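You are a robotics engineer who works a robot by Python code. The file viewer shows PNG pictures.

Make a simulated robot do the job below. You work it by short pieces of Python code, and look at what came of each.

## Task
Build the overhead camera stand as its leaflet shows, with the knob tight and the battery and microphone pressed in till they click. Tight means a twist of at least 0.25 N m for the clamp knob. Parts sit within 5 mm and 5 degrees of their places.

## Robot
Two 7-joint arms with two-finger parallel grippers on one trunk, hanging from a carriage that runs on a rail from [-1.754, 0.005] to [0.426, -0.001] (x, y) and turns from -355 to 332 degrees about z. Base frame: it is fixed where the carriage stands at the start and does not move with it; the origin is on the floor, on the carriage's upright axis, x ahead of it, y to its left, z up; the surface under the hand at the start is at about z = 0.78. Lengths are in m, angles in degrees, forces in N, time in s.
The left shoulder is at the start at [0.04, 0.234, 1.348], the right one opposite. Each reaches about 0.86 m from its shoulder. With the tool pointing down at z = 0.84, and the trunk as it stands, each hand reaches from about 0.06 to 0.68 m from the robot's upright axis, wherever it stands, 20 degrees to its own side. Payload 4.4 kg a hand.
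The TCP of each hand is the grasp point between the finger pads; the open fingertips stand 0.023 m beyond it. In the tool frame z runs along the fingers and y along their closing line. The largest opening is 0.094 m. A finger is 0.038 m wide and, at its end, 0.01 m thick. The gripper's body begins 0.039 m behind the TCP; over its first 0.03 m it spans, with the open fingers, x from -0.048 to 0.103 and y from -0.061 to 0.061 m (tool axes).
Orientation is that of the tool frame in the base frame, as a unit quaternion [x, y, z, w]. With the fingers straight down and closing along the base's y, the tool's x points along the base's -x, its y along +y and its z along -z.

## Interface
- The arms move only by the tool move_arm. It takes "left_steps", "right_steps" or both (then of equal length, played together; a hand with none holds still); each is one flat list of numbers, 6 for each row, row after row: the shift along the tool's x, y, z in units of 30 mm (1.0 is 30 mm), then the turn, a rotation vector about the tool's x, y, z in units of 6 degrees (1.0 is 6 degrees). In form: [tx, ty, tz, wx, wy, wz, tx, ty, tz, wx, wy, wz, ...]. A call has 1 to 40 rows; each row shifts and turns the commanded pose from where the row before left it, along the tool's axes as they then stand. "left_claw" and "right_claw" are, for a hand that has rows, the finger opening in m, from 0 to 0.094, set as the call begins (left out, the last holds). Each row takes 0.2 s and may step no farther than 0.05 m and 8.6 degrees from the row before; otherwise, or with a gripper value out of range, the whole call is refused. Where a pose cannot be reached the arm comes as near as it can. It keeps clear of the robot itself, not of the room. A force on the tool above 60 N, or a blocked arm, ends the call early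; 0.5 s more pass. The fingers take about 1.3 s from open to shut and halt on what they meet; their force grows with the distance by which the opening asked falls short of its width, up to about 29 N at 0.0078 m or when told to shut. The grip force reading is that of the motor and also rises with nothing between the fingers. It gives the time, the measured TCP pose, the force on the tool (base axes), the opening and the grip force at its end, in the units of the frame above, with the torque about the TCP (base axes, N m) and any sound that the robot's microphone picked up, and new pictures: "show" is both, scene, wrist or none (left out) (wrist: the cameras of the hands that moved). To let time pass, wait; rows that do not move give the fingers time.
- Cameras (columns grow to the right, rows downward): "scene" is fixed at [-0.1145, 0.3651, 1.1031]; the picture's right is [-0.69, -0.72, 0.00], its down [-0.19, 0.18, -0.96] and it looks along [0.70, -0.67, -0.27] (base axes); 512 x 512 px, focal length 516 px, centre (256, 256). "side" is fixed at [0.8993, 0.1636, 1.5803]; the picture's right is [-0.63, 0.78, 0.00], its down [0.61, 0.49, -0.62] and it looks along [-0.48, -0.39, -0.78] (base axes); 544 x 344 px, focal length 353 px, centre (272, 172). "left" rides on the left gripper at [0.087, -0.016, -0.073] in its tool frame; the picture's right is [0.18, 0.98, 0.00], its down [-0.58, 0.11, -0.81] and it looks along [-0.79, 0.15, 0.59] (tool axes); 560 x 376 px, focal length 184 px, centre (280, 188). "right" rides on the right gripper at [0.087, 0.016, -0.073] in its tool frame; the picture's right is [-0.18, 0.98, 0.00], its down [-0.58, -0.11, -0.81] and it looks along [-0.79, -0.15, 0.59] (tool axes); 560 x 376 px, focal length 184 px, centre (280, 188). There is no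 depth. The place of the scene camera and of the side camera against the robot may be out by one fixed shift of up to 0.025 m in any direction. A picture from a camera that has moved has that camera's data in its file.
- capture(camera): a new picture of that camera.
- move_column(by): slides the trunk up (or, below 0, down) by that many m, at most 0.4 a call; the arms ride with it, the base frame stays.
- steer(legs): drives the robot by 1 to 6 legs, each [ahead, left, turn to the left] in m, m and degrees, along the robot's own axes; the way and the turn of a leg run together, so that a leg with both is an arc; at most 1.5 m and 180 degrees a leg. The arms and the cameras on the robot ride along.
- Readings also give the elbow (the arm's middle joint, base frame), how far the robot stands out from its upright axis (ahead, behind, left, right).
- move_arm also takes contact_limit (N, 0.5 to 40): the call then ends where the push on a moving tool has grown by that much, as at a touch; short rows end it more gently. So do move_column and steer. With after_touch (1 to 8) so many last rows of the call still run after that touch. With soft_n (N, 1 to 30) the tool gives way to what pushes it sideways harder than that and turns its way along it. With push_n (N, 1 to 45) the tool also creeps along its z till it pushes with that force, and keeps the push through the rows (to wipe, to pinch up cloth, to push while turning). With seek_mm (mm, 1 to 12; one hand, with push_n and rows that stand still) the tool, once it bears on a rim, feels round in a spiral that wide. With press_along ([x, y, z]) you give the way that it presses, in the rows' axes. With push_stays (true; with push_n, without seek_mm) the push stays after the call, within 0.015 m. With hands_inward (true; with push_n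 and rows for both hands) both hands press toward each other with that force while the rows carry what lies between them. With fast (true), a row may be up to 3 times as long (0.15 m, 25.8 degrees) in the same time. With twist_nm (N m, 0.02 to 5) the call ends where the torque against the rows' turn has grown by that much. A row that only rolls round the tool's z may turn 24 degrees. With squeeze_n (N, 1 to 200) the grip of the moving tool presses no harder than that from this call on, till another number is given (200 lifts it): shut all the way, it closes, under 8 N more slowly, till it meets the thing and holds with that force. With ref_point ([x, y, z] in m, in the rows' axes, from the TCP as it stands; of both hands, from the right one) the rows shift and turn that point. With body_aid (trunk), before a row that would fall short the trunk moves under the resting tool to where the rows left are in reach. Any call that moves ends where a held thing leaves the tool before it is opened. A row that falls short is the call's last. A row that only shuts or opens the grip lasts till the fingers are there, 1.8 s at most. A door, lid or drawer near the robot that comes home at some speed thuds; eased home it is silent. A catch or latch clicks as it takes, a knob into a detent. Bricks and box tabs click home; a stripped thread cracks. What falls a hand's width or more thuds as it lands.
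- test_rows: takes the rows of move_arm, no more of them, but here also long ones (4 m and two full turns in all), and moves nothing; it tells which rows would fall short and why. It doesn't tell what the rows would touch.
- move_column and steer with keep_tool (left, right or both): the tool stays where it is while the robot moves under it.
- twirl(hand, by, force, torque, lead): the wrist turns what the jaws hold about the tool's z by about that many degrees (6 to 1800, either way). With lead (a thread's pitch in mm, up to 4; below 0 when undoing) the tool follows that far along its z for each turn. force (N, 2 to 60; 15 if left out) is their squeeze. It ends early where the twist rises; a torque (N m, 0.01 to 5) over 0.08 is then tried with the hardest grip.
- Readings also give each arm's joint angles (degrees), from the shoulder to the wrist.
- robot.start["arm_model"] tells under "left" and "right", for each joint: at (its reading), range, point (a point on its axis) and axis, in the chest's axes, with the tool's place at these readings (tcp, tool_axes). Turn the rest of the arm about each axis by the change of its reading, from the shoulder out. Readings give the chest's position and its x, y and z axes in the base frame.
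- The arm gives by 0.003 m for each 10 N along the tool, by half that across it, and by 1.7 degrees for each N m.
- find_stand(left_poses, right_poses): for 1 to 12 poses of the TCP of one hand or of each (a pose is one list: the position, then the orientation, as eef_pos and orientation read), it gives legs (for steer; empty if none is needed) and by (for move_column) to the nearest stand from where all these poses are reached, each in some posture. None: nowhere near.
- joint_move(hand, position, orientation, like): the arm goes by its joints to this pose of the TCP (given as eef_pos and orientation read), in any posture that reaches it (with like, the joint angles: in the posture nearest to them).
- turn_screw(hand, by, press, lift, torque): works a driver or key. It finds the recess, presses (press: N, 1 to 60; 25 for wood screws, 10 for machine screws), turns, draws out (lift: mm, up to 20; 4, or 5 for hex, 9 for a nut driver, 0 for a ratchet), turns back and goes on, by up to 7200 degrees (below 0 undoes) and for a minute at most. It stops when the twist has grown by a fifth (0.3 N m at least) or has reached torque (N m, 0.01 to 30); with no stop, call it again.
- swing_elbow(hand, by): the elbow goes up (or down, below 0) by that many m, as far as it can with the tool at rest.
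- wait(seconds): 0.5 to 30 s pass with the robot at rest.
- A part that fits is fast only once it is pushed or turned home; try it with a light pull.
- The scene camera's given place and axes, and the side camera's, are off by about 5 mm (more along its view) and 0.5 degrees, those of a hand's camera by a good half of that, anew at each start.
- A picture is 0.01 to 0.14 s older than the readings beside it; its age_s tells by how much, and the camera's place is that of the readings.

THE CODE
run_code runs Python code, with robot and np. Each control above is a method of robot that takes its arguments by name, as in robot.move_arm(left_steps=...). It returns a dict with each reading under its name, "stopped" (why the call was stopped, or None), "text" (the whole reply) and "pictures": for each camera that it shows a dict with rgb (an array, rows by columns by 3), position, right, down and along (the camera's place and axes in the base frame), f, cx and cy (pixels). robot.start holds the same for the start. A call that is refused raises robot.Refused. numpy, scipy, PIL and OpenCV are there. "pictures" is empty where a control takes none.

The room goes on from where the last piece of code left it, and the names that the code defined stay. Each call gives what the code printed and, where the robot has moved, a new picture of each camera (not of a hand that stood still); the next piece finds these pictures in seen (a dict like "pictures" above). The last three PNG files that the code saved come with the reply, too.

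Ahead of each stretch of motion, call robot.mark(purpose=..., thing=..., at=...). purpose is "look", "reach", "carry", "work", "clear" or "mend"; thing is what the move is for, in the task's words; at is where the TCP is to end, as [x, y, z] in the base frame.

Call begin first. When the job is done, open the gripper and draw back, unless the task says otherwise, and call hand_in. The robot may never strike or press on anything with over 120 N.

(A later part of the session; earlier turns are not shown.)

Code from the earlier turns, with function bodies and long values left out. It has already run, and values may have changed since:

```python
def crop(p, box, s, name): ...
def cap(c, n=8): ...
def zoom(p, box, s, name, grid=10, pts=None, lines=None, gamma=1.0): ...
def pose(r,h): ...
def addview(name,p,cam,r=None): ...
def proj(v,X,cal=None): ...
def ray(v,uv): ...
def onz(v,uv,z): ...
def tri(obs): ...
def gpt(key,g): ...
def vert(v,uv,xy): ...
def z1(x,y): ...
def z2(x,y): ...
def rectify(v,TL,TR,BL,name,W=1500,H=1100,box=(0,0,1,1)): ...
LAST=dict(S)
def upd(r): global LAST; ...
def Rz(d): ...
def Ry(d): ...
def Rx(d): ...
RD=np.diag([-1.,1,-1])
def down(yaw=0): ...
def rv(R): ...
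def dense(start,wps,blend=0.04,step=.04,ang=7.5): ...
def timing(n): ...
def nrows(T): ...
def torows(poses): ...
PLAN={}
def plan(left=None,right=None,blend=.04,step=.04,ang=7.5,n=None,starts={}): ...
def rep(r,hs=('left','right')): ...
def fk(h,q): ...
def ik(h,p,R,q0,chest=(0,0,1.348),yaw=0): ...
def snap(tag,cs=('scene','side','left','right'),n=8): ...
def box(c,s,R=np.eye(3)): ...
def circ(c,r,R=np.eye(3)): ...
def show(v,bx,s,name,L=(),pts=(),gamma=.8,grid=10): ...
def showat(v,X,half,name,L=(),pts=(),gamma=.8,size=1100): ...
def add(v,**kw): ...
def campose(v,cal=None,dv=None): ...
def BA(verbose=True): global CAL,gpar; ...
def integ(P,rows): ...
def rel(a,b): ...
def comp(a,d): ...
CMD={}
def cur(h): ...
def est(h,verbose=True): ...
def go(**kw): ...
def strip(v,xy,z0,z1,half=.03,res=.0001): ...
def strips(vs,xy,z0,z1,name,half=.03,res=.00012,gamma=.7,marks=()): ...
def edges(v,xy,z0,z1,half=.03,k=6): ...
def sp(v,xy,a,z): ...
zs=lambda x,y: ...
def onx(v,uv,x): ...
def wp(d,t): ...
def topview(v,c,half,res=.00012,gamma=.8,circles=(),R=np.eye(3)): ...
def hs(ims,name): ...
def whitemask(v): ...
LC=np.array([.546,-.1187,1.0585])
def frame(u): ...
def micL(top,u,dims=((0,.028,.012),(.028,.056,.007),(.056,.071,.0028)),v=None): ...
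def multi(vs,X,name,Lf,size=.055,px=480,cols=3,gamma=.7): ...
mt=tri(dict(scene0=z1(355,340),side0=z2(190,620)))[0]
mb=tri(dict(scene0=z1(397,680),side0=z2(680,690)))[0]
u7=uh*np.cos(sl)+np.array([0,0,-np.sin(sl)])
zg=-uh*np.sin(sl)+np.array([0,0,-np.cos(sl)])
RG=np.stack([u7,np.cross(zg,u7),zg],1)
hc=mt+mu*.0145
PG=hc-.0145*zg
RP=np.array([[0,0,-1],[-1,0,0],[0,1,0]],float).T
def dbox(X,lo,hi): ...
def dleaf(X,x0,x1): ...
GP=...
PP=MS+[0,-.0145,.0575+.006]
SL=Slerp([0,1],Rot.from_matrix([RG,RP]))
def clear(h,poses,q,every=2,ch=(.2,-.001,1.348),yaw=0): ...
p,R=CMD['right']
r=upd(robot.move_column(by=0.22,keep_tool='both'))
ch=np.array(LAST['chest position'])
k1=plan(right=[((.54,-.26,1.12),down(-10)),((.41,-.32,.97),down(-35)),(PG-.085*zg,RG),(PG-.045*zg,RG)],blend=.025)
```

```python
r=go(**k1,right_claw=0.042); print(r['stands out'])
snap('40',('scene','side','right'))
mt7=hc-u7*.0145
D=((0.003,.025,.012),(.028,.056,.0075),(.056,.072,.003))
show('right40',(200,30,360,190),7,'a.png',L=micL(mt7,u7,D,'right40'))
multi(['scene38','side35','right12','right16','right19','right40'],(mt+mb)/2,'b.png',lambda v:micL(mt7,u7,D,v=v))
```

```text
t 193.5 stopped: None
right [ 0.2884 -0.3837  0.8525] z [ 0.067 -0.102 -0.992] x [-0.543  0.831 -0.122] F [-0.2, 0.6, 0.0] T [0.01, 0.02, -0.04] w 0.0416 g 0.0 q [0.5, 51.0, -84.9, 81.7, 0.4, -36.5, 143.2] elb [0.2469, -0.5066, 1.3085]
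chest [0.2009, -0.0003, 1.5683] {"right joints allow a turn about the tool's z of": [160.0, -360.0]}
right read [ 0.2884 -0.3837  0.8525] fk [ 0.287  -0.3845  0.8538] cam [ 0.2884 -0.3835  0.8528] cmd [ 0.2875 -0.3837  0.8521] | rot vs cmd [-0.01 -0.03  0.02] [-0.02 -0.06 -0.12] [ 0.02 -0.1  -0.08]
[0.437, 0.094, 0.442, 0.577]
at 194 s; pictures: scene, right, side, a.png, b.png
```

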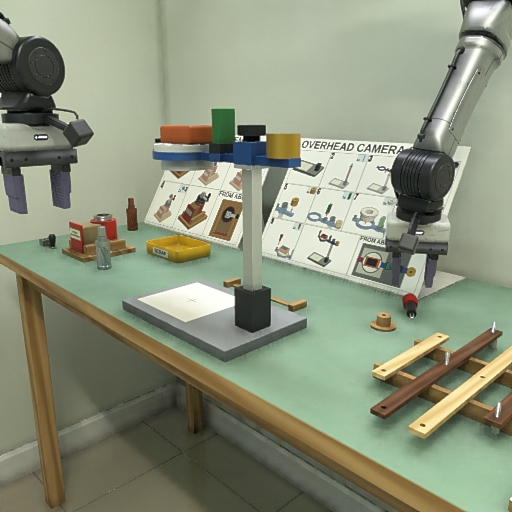

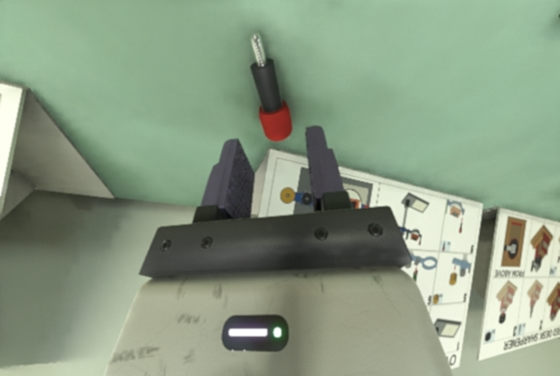

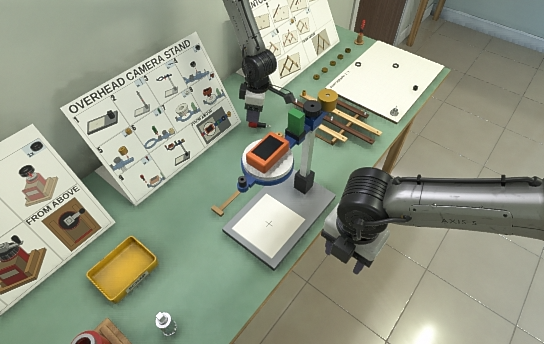

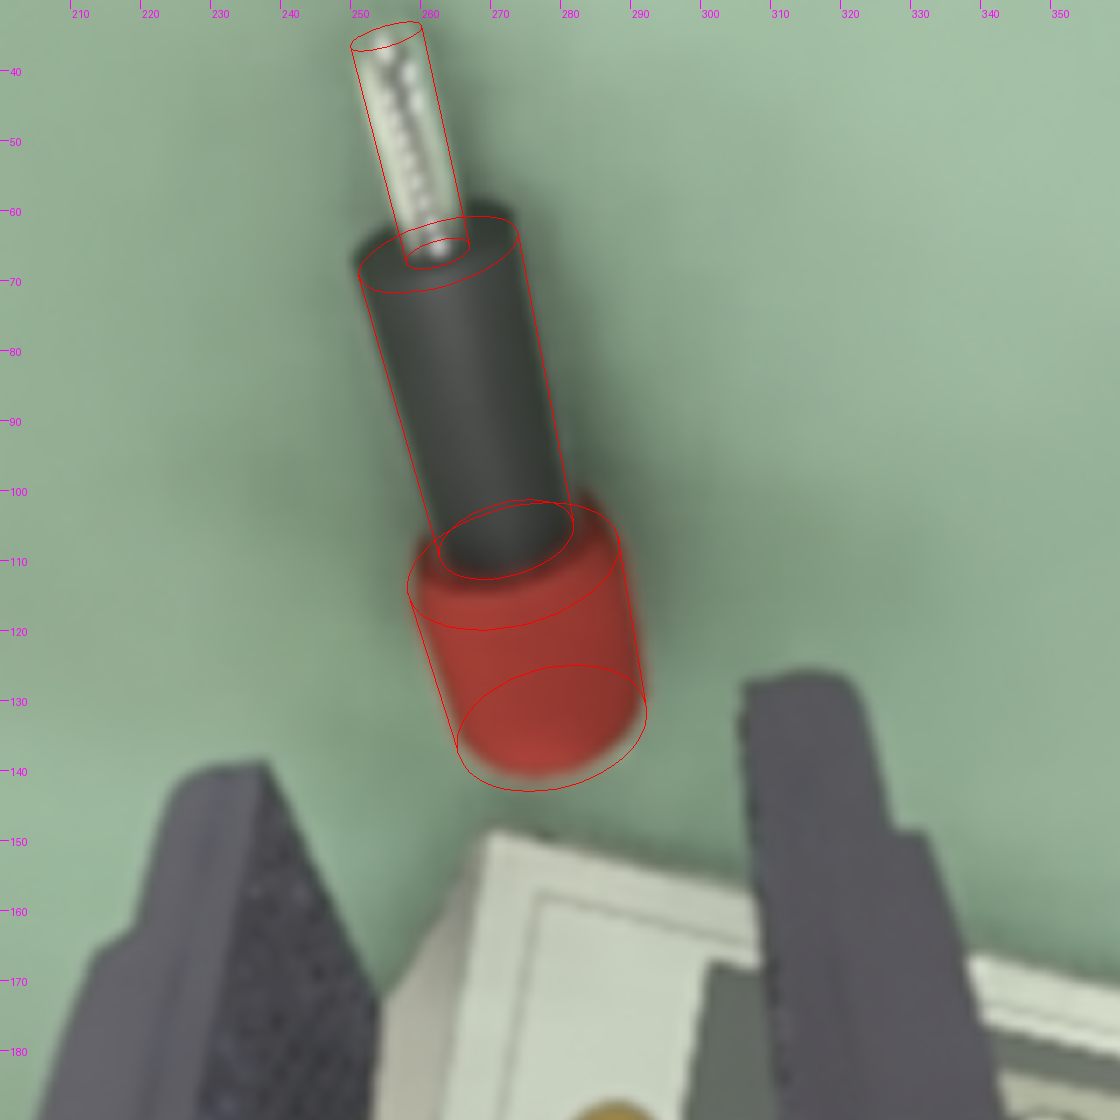

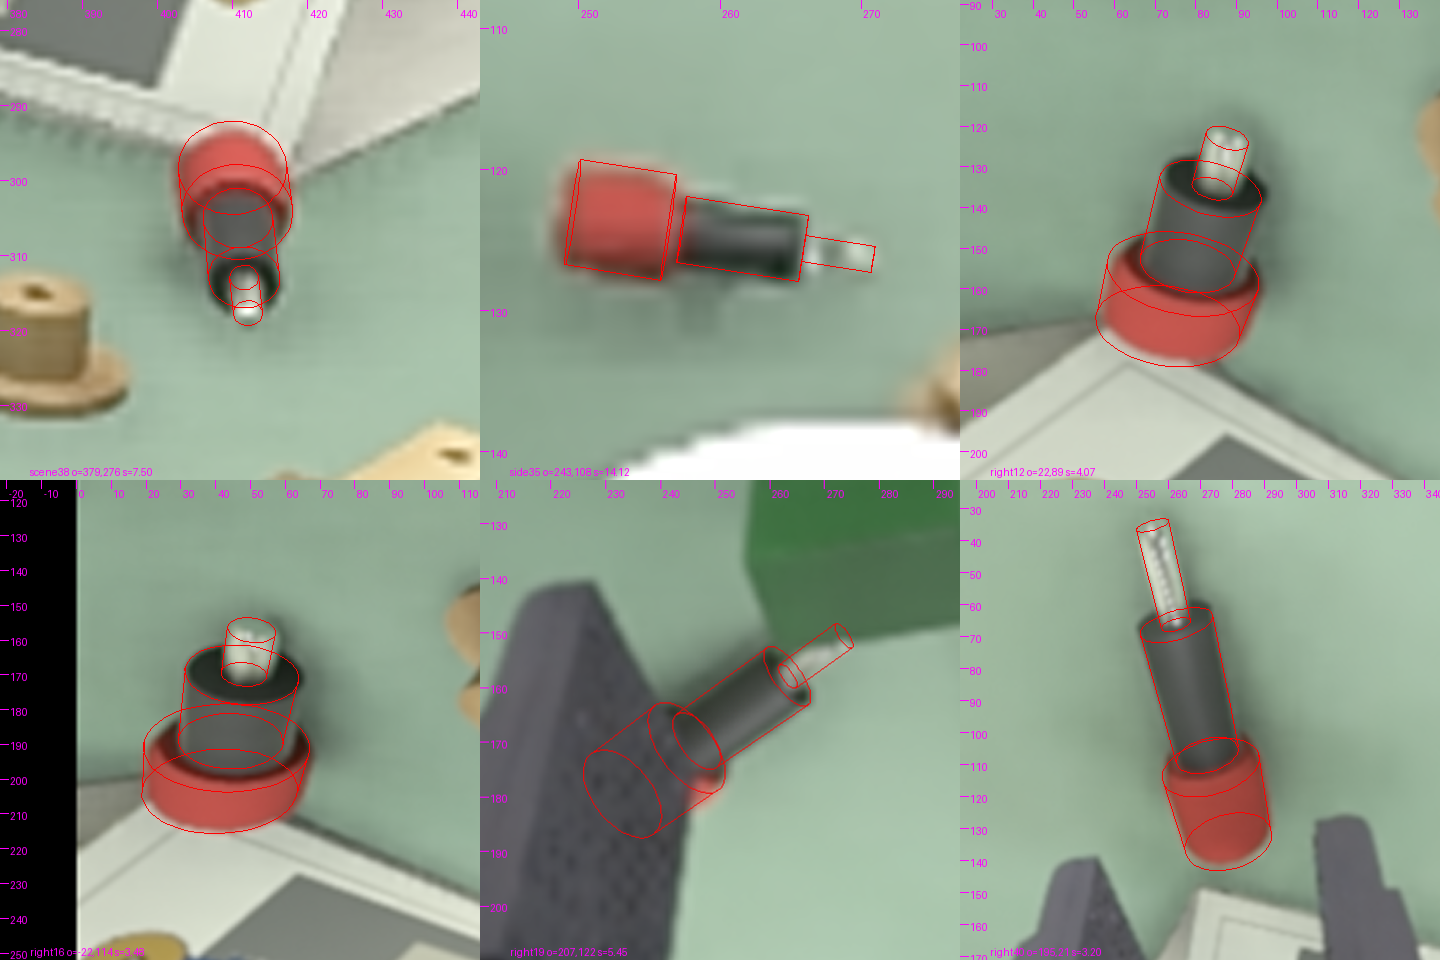

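```python
r=go(**plan(right=[(PG+u7*.001+[-.0004,0,-.0005],RG)],step=.018))
r=go(right_steps=[0]*6,right_claw=0.0)
Em=est('right',False)
snap('41',('scene','side','right'))
show('right41',(200,30,360,200),7,'a.png',L=micL(mt7,u7,D,'right41'),gamma=.6)
MS=tri(dict(side39=(241.7,180.9),scene39=sp('scene39',LC,-.041,1.0665)))[0]
strips(['scene39','side39'],MS,1.02,1.10,'b.png',half=.03,marks=(.0075,),gamma=.7,res=.0001); print(MS)
```

```text
t 194.7 stopped: None
right [ 0.2907 -0.3889  0.808 ] z [ 0.067 -0.102 -0.992] x [-0.543  0.831 -0.122] F [0.4, -0.3, -0.5] T [-0.01, -0.01, -0.03] w 0.0416 g 0.1 q [0.4, 44.0, -83.9, 67.8, 0.6, -29.5, 141.8] elb [0.2449, -0.471, 1.2781]
chest [0.201, -0.0002, 1.5683] {"right joints allow a turn about the tool's z of": [170.0, -360.0]}
right read [ 0.2907 -0.3889  0.808 ] fk [ 0.2896 -0.3874  0.8082] cam [ 0.2908 -0.3879  0.8093] cmd [ 0.2896 -0.3875  0.8068] | rot vs cmd [-0.01 -0.03  0.02] [ 0.05 -0.06 -0.1 ] [ 0.03 -0.14 -0.13]
t 195.6 stopped: None
right [ 0.2909 -0.389   0.808 ] z [ 0.067 -0.102 -0.992] x [-0.543  0.831 -0.122] F [-0.7, -0.5, 0.1] T [0.01, 0.01, -0.01] w 0.0227 g 28.9 q [0.5, 44.0, -83.9, 67.8, 0.6, -29.5, 141.7] elb [0.2449, -0.471, 1.2781]
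chest [0.201, -0.0003, 1.5683] {'left_mean force': [0.29, 0.1, -0.21], 'right_mean force': [-0.06, 0.18, -0.17], "right joints allow a turn about the tool's z of": [170.0, -360.0]}
right read [ 0.2909 -0.389   0.808 ] fk [ 0.2909 -0.3876  0.8083] cam [ 0.291  -0.388   0.8094] cmd [ 0.2896 -0.3875  0.8068] | rot vs cmd [-0.01 -0.03  0.02] [ 0.04 -0.15 -0.  ] [ 0.02 -0.14 -0.13]
scene39 right = [-0.554 -0.832]
side39 right = [-0.727  0.686]
[ 0.6242 -0.1199  1.0624]
at 196 s; pictures: scene, right, side, a.png, b.png
```

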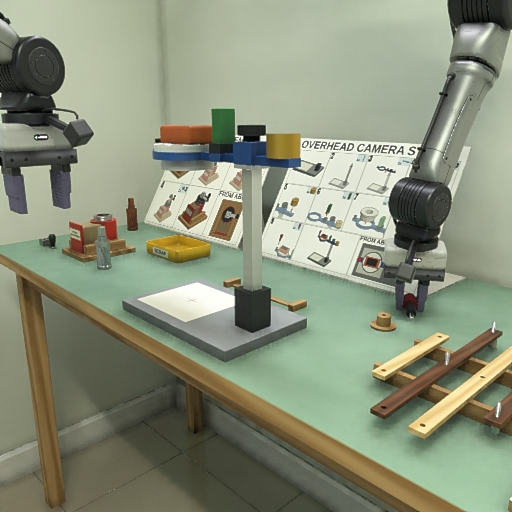

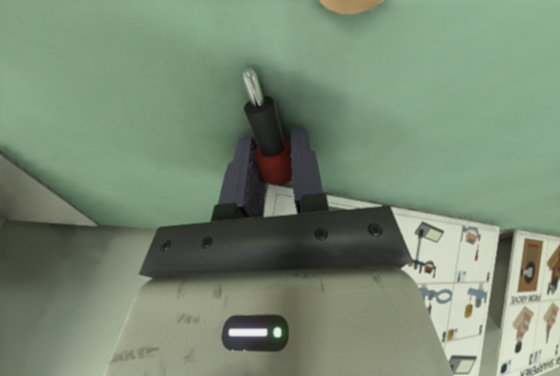

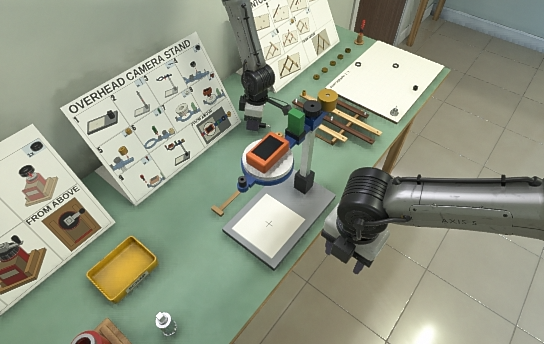

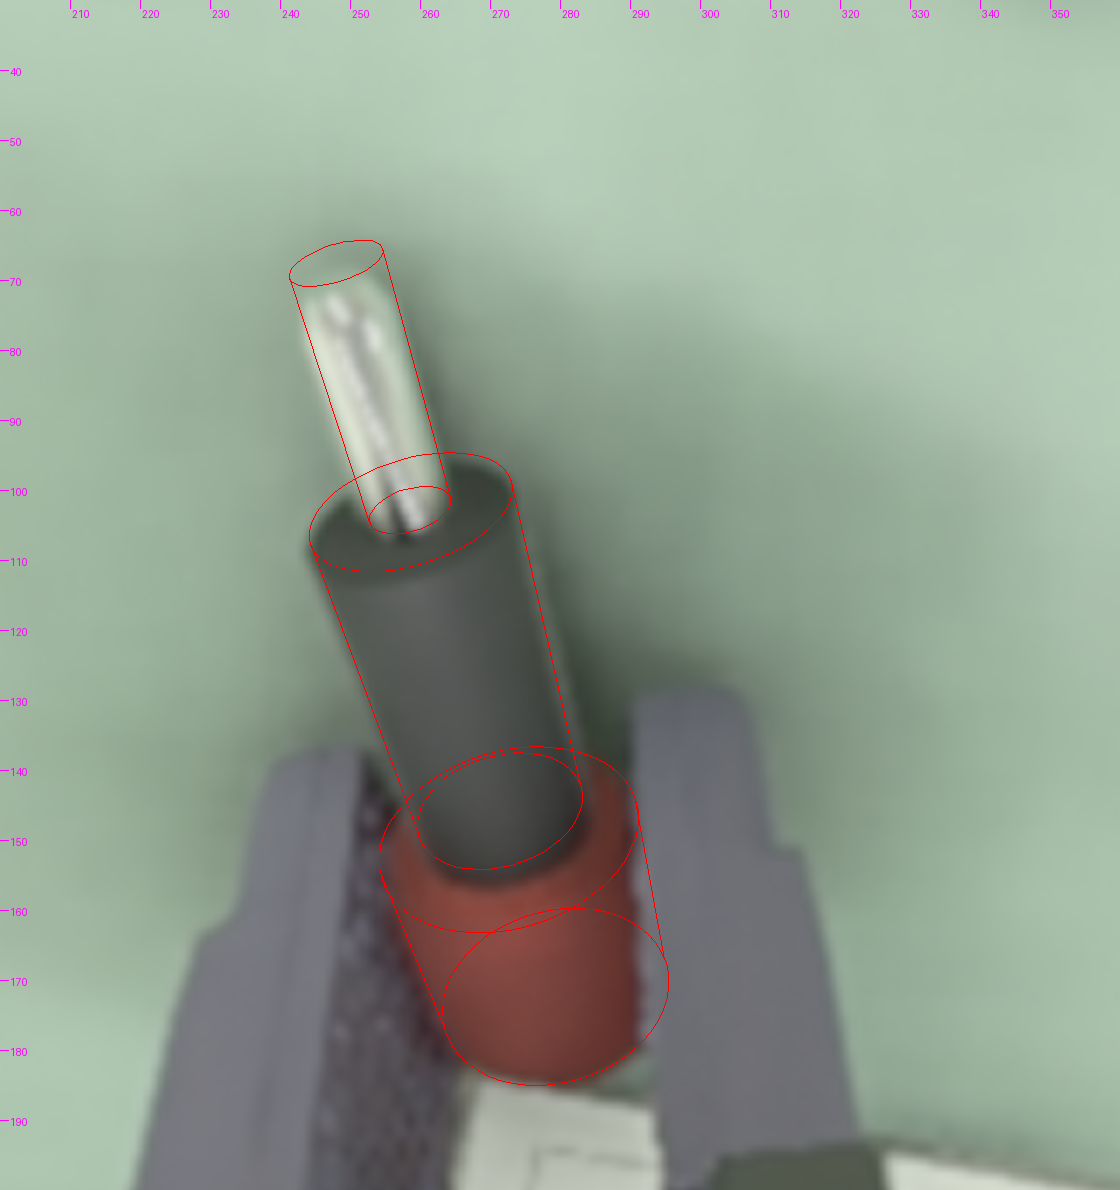

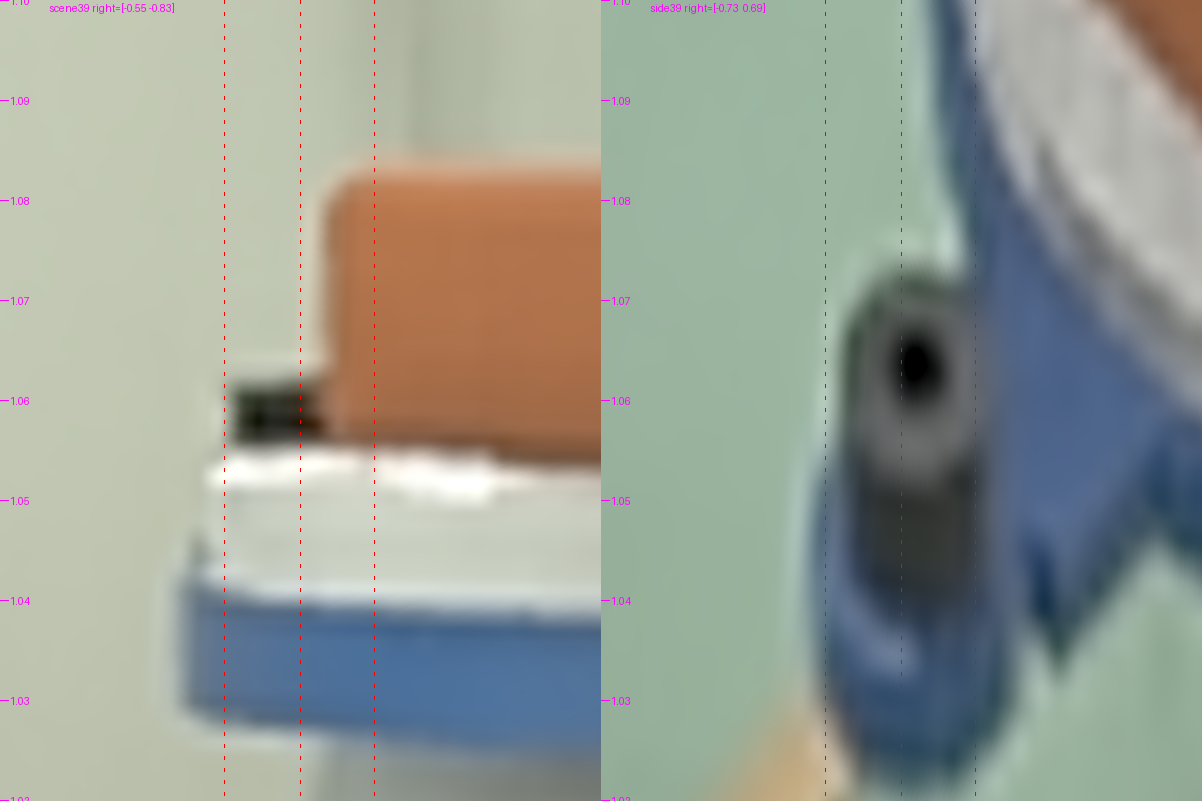

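```python
MS=np.array([.6228,-.1195,1.0635]); PP=MS+[0,-.016,.056+.007]; c=CMD['right'][0]
ch=np.array(LAST['chest position'])
k2=plan(right=[(c-.06*zg,RG),((.49,-.31,.91),SL(.3).as_matrix()),((.62,-.255,1.04),SL(.75).as_matrix()),(PP+[0,-.06,.02],RP),(PP+[0,0,.016],RP),(PP,RP)],blend=.03)
q2=clear('right',PLAN['right'],np.array(LAST['right_joint angles']),1,ch)
t=robot.test_rows(**k2); print(t['text'])
```

```text
0 [ 0.29  -0.387  0.807] [ 0.07 -0.1  -0.99] [ -6.  43. -73.  68.   3. -30. 132.] 0.0 [ 0.222 -0.468  1.275] {'leaf': 0.033, 'stand': 0.174}
1 [ 0.288 -0.386  0.824] [ 0.07 -0.1  -0.99] [-10.  45. -65.  73.   4. -33. 126.] 0.0 [ 0.203 -0.478  1.284] {'leaf': 0.038, 'stand': 0.173}
2 [ 0.29  -0.382  0.855] [ 0.08 -0.1  -0.99] [-15.  48. -59.  82.   3. -37. 123.] 0.0 [ 0.186 -0.494  1.302] {'leaf': 0.049, 'stand': 0.153}
3 [ 0.311 -0.372  0.872] [ 0.14 -0.07 -0.99] [-17.  49. -55.  87.   1. -38. 119.] 0.0 [ 0.18  -0.498  1.308] {'leaf': 0.052, 'stand': 0.137}
4 [ 0.344 -0.361  0.879] [ 0.23 -0.03 -0.97] [-16.  48. -53.  88.  -2. -35. 115.] 0.0 [ 0.183 -0.496  1.304] {'leaf': 0.063, 'stand': 0.127}
5 [ 0.377 -0.35   0.886] [ 0.31  0.02 -0.95] [-15.  47. -51.  88.  -4. -32. 111.] 0.0 [ 0.188 -0.493  1.301] {'leaf': 0.076, 'stand': 0.12}
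6 [ 0.409 -0.338  0.893] [ 0.38  0.07 -0.92] [-13.  47. -51.  88.  -6. -28. 107.] 0.0 [ 0.196 -0.49   1.296] {'leaf': 0.089, 'stand': 0.117}
7 [ 0.442 -0.327  0.9  ] [ 0.45  0.14 -0.88] [-11.  46. -50.  87.  -8. -23. 103.] 0.0 [ 0.208 -0.487  1.291] {'leaf': 0.101, 'stand': 0.109}
8 [ 0.474 -0.316  0.907] [ 0.51  0.2  -0.84] [ -8.  45. -51.  85.  -9. -18. 100.] 0.0 [ 0.221 -0.483  1.287] {'leaf': 0.11, 'stand': 0.103}
9 [ 0.497 -0.307  0.917] [ 0.55  0.28 -0.79] [ -7.  45. -50.  84. -11. -13.  97.] 0.0 [ 0.229 -0.482  1.286] {'leaf': 0.12, 'stand': 0.102}
10 [ 0.511 -0.301  0.931] [ 0.59  0.35 -0.73] [ -6.  45. -49.  85. -13.  -7.  94.] 0.0 [ 0.23  -0.484  1.287] {'leaf': 0.13, 'stand': 0.093}
11 [ 0.525 -0.295  0.945] [ 0.61  0.42 -0.67] [ -6.  45. -47.  84. -15.  -1.  92.] 0.0 [ 0.233 -0.485  1.288] {'leaf': 0.137, 'stand': 0.087}
12 [ 0.539 -0.289  0.959] [ 0.62  0.5  -0.61] [ -5.  45. -46.  84. -17.   5.  89.] 0.0 [ 0.238 -0.485  1.288] {'leaf': 0.138, 'stand': 0.083}
13 [ 0.553 -0.283  0.973] [ 0.62  0.57 -0.54] [ -4.  45. -46.  83. -18.  11.  86.] 0.0 [ 0.245 -0.485  1.288] {'leaf': 0.137, 'stand': 0.074}
14 [ 0.567 -0.278  0.987] [ 0.6   0.64 -0.47] [ -2.  45. -46.  81. -20.  18.  83.] 0.0 [ 0.255 -0.484  1.288] {'leaf': 0.134, 'stand': 0.064}
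15 [ 0.58  -0.272  1.   ] [ 0.57  0.71 -0.41] [  1.  45. -46.  79. -21.  24.  81.] 0.0 [ 0.266 -0.483  1.287] {'leaf': 0.132, 'stand': 0.057}
16 [ 0.594 -0.266  1.014] [ 0.53  0.77 -0.34] [  3.  44. -46.  77. -22.  31.  79.] 0.0 [ 0.279 -0.48   1.286] {'leaf': 0.13, 'stand': 0.051}
17 [ 0.608 -0.26   1.028] [ 0.48  0.83 -0.28] [  6.  43. -46.  75. -24.  38.  76.] 0.0 [ 0.294 -0.476  1.285] {'leaf': 0.129, 'stand': 0.047}
18 [ 0.618 -0.253  1.044] [ 0.42  0.88 -0.22] [  9.  43. -47.  73. -25.  44.  74.] 0.0 [ 0.307 -0.472  1.285] {'leaf': 0.131, 'stand': 0.042}
19 [ 0.621 -0.242  1.063] [ 0.35  0.92 -0.16] [ 11.  43. -47.  74. -26.  48.  72.] 0.0 [ 0.315 -0.472  1.287] {'leaf': 0.14, 'stand': 0.034}
20 [ 0.621 -0.231  1.084] [ 0.28  0.95 -0.11] [ 12.  43. -47.  75. -28.  53.  69.] 0.0 [ 0.323 -0.473  1.29 ] {'leaf': 0.149, 'stand': 0.029}
21 [ 0.622 -0.219  1.104] [ 0.19  0.98 -0.07] [ 14.  43. -48.  76. -29.  57.  67.] 0.0 [ 0.333 -0.473  1.292] {'leaf': 0.159, 'stand': 0.036}
22 [ 0.622 -0.208  1.124] [ 0.1   0.99 -0.03] [ 16.  43. -49.  77. -30.  61.  65.] 0.0 [ 0.343 -0.472  1.295] {'leaf': 0.171, 'stand': 0.044}
23 [ 0.623 -0.192  1.141] [ 0.02  1.   -0.01] [ 19.  42. -50.  79. -32.  64.  64.] 0.0 [ 0.354 -0.468  1.296] {'leaf': 0.184, 'stand': 0.044}
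24 [ 0.623 -0.159  1.144] [0. 1. 0.] [ 20.  40. -51.  80. -33.  61.  64.] 0.0 [ 0.362 -0.455  1.288] {'leaf': 0.195, 'stand': 0.037}
25 [ 0.623 -0.136  1.138] [0. 1. 0.] [ 20.  37. -52.  80. -34.  59.  64.] 0.0 [ 0.366 -0.442  1.281] {'leaf': 0.199, 'stand': 0.031}
26 [ 0.623 -0.136  1.126] [0. 1. 0.] [ 20.  36. -53.  77. -34.  60.  63.] 0.0 [ 0.367 -0.436  1.277] {'leaf': 0.199, 'stand': 0.019}
every row is in reach
at 196 s; pictures: scene, side
```

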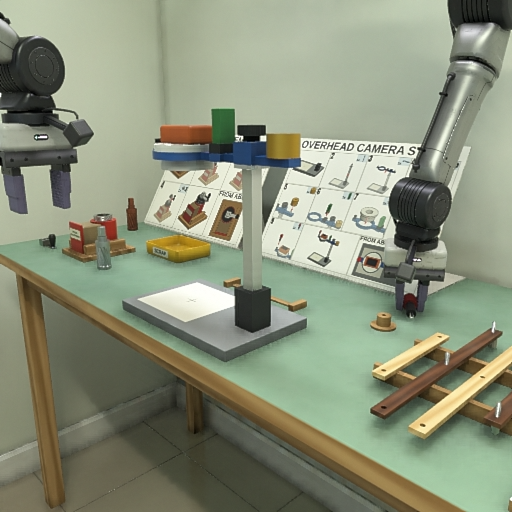

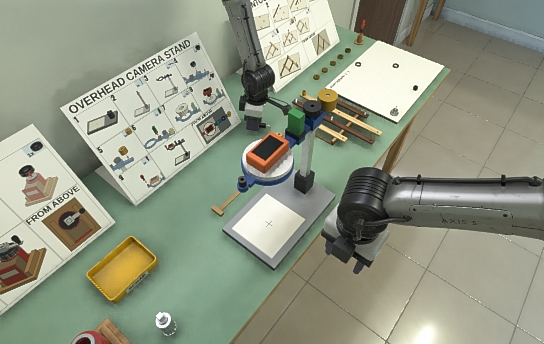

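```python
k2=plan(right=[(c-.06*zg,RG),((.49,-.315,.91),SL(.3).as_matrix()),((.625,-.27,1.04),SL(.75).as_matrix()),(PP+[0,-.065,.02],RP),(PP+[0,0,.016],RP),(PP,RP)],blend=.03)
t=robot.test_rows(**k2)['text']; print(t)
if 'every row is in reach' in t:
    robot.mark(purpose='carry',thing='microphone',at=[float(PP[0]),float(PP[1]),1.104])
    r=go(**k2); print(r['stands out'])
    snap('42',('scene','side','right'),12)
    strips(['scene42','side42','right42'],MS,1.035,1.15,'a.png',half=.025,marks=(.003,.0075),gamma=.7,res=.0001)
    show('right42',(200,0,320,170),7,'b.png',gamma=.6)
```

```text
every row is in reach
t 201.3 stopped: None
right [ 0.6215 -0.1344  1.127 ] z [ 0.002  1.    -0.002] x [-0.    -0.002 -1.   ] F [-0.5, -0.6, -0.3] T [-0.01, 0.02, -0.04] w 0.0227 g 28.9 q [8.9, 23.9, -25.0, 77.3, -60.0, 73.3, 76.3] elb [0.3205, -0.3771, 1.2307]
chest [0.1999, -0.0002, 1.5684] {"right joints allow a turn about the tool's z of": [160.0, -250.0]}
right read [ 0.6215 -0.1344  1.127 ] fk [ 0.6217 -0.1339  1.1287] cam [ 0.6234 -0.1335  1.129 ] cmd [ 0.6228 -0.1355  1.1265] | rot vs cmd [-0.11  0.   -0.11] [-0.08 -0.03  0.05] [-0.1  -0.03 -0.04]
[0.47, 0.094, 0.442, 0.451]
scene42 right = [-0.555 -0.832]
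side42 right = [-0.725  0.689]
right42 right = [ 0.978 -0.206]
at 201 s; pictures: scene, right, side, a.png, b.png
```

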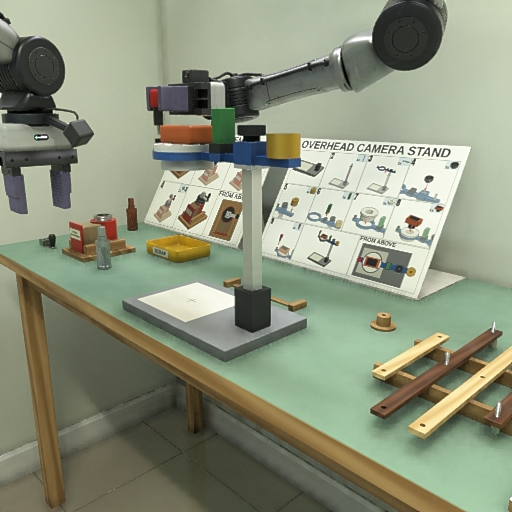

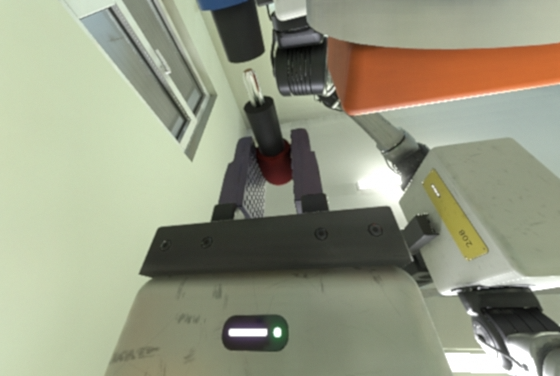

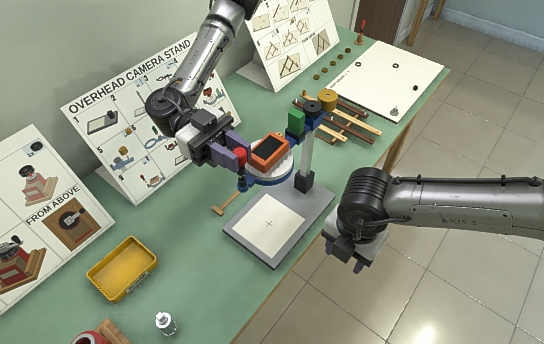

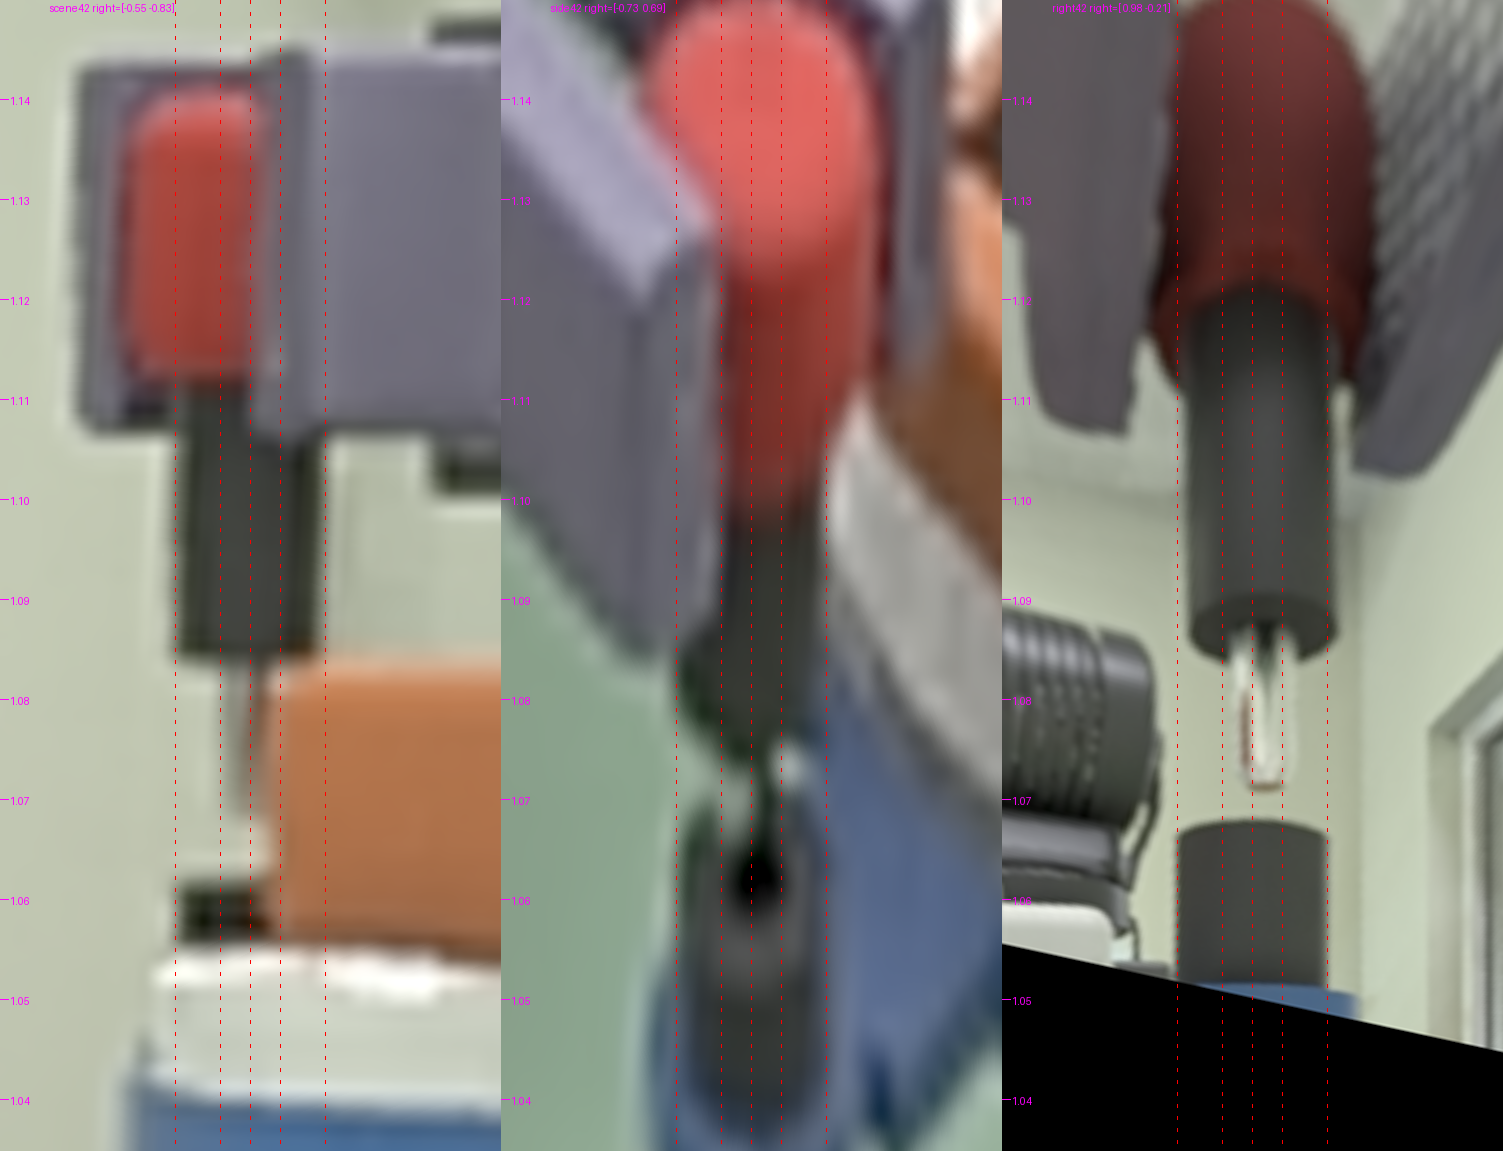

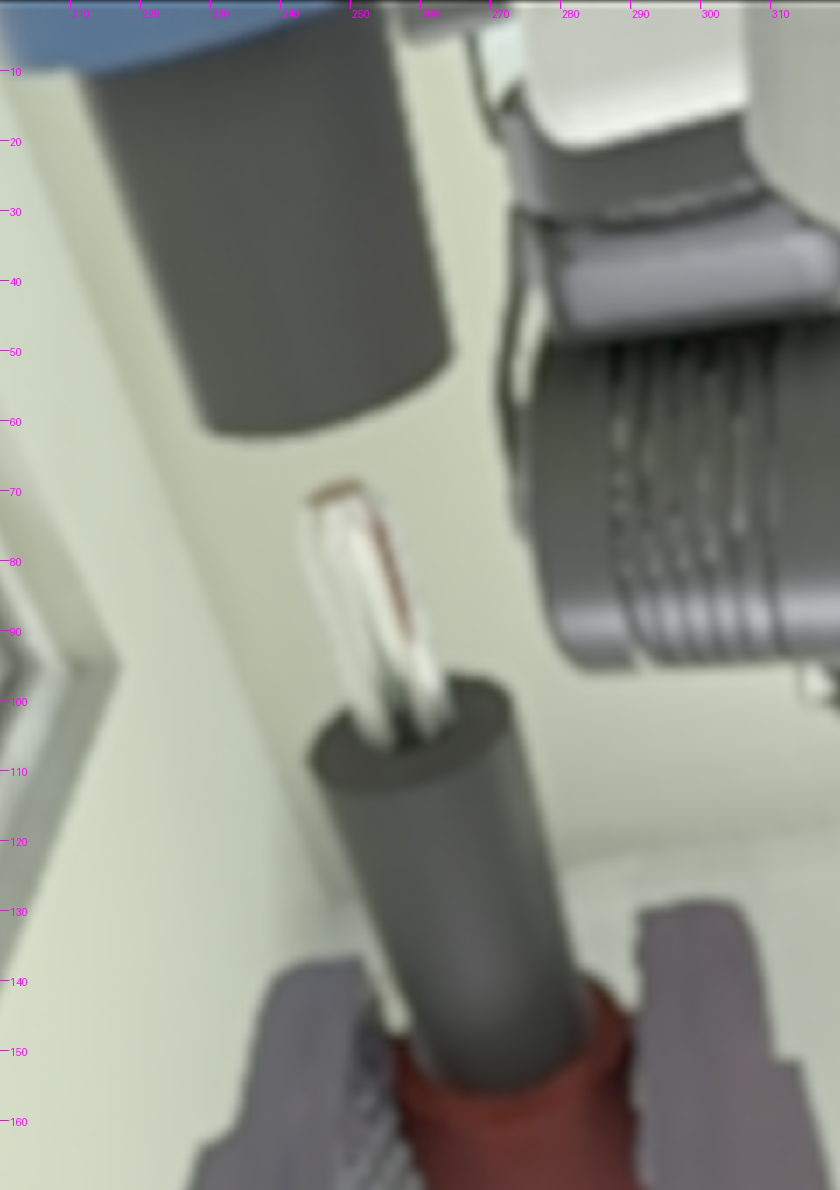

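```python
p,R=CMD['right']; p1=p+[-.0011,.0001,-.002]
r=go(**plan(right=[(p1,R),(p1+[0,0,-.021],R)],step=.003,blend=.0008),contact_limit=3)
snap('43',('scene','side','right'),12)
strips(['scene43','side43','right43'],MS,1.035,1.15,'a.png',half=.025,marks=(.003,.0075),gamma=.7,res=.0001)
```

```text
t 204.0 stopped: stopped in row 10 (right hand): the force on the tool changed by as much as was asked; the commanded pose now lies on the row's line, as far along as the tool got
right [ 0.6222 -0.1356  1.1057] z [-0.002  1.     0.   ] x [-0.006 -0.    -1.   ] F [0.9, 0.3, 0.9] T [-0.02, 0.21, -0.01] w 0.0227 g 28.8 q [9.5, 22.7, -25.5, 72.6, -59.7, 74.7, 73.0] elb [0.3249, -0.3683, 1.2242]
chest [0.1998, -0.0002, 1.5684] {"right joints allow a turn about the tool's z of": [160.0, -250.0], 'heard': 'snap', 'stopped in row 10 (right hand)': "the force on the tool changed by as much as was asked; the commanded pose now lies on the row's line, as far along as the tool got"}
right read [ 0.6222 -0.1356  1.1057] fk [ 0.6207 -0.1344  1.1077] cam [ 0.622  -0.1342  1.1071] cmd [ 0.6217 -0.1354  1.1035] | rot vs cmd [0.   0.34 0.11] [-0.03  0.26  0.  ] [-0.01  0.32 -0.04]
scene43 right = [-0.555 -0.832]
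side43 right = [-0.725  0.689]
right43 right = [ 0.974 -0.227]
at 204 s; pictures: scene, right, side, a.png
```

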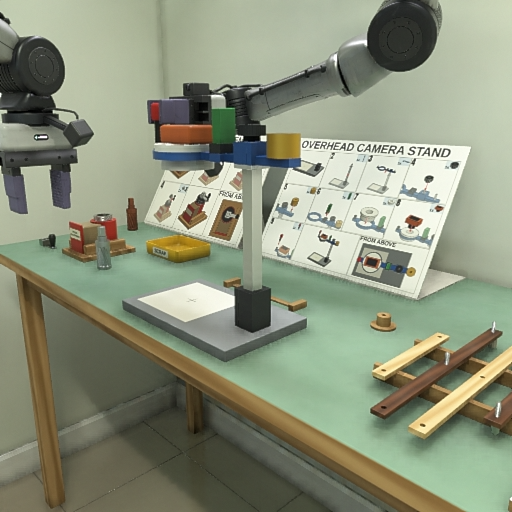

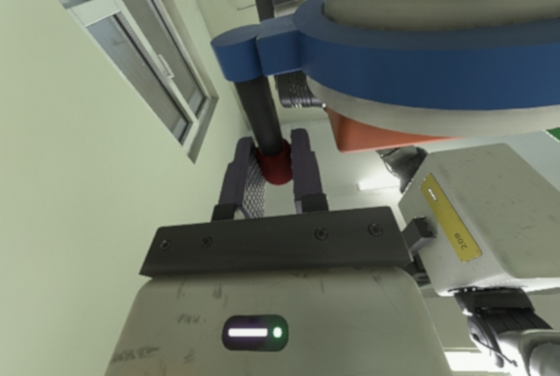

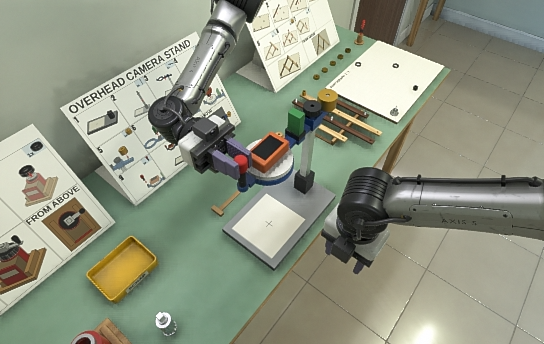

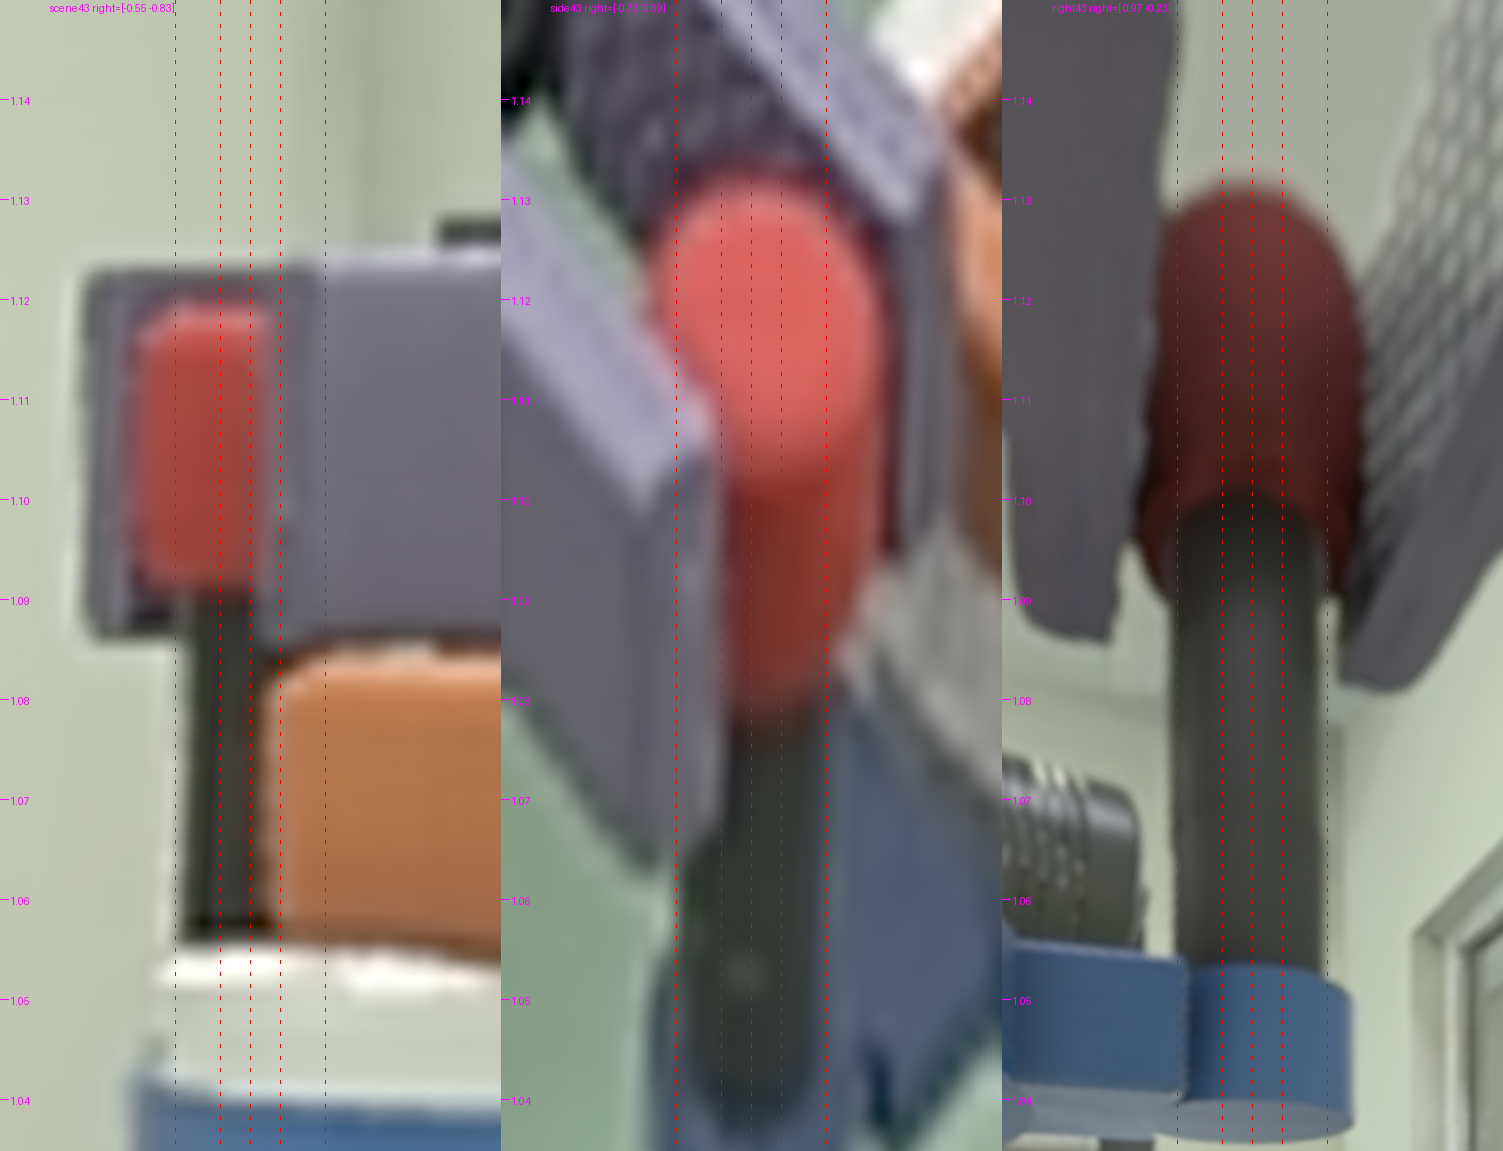

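```python
p,Rr=CMD['right']
robot.mark(purpose='work',thing='microphone',at=[float(p[0]),float(p[1]),float(p[2]+0.003)])
r=go(right_steps=[-1/30,0,0,0,0,0]*5,contact_limit=3.0)
print(r['text'])
snap('44',('scene','side','right'))
strips(['scene43','scene44','side43','side44'],MS[:2],1.02,1.15,'a.png',half=.04,res=.0002)
```

```text
t 205.1 stopped: stopped in row 3 (right hand): the force on the tool changed by as much as was asked; the commanded pose now lies on the row's line, as far along as the tool got
right [ 0.6207 -0.1362  1.1063] z [-0.     1.    -0.002] x [-0.002 -0.002 -1.   ] F [-0.7, 0.0, -1.4] T [-0.04, 0.27, 0.0] w 0.0233 g 28.5 q [9.3, 22.9, -25.5, 73.1, -59.8, 74.5, 73.0] elb [0.3278, -0.3675, 1.2291]
chest [0.1997, -0.0002, 1.5684] {"right joints allow a turn about the tool's z of": [160.0, -250.0], 'stopped in row 3 (right hand)': "the force on the tool changed by as much as was asked; the commanded pose now lies on the row's line, as far along as the tool got"}
right read [ 0.6207 -0.1362  1.1063] fk [ 0.6194 -0.1348  1.1084] cam [ 0.6199 -0.1334  1.108 ] cmd [ 0.6216 -0.1348  1.1118] | rot vs cmd [-0.1  -0.2  -0.03] [-0.18 -0.28 -0.02] [-0.14 -0.19 -0.17]
t: 205.1
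left_eef_pos: [0.5893, 0.1011, 0.9992]
left_orientation: [0.003, 1.0, 0.001, 0.0]
left_force: [0.1, 0.1, -0.4]
left_ft_torque: [-0.03, -0.02, -0.01]
left_grip_width: 0.0478
left_gripper_force: 0.1
left_joint angles: [47.4, 25.5, -100.2, 86.8, 48.9, -63.4, 74.9]
left_elbow: [0.4938, 0.3669, 1.3247]
right_eef_pos: [0.6207, -0.1362, 1.1063]
right_orientation: [-0.5, 0.501, 0.5, 0.499]
right_force: [-0.7, 0.0, -1.4]
right_ft_torque: [-0.04, 0.27, 0.0]
right_grip_width: 0.0233
right_gripper_force: 28.5
right_joint angles: [9.3, 22.9, -25.5, 73.1, -59.8, 74.5, 73.0]
right_elbow: [0.3278, -0.3675, 1.2291]
right joints allow a turn about the tool's z of: [160.0, -250.0]
trunk travel left (down, up): [-0.705, 0.065]
robot x, y, heading: [0.2026, -0.0029, 0.1]
stands out: [0.469, 0.094, 0.442, 0.444]
chest position: [0.1997, -0.0002, 1.5684]
chest axes: [[1.0, 0.0, -0.0002], [0.0, 1.0, 0.0001], [0.0002, -0.0001, 1.0]]
stopped in row 3 (right hand): the force on the tool changed by as much as was asked; the commanded pose now lies on the row's line, as far along as the tool got
scene43 right = [-0.555 -0.832]
scene44 right = [-0.555 -0.832]
side43 right = [-0.725  0.689]
side44 right = [-0.725  0.689]
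at 205 s; pictures: scene, right, side, a.png
```

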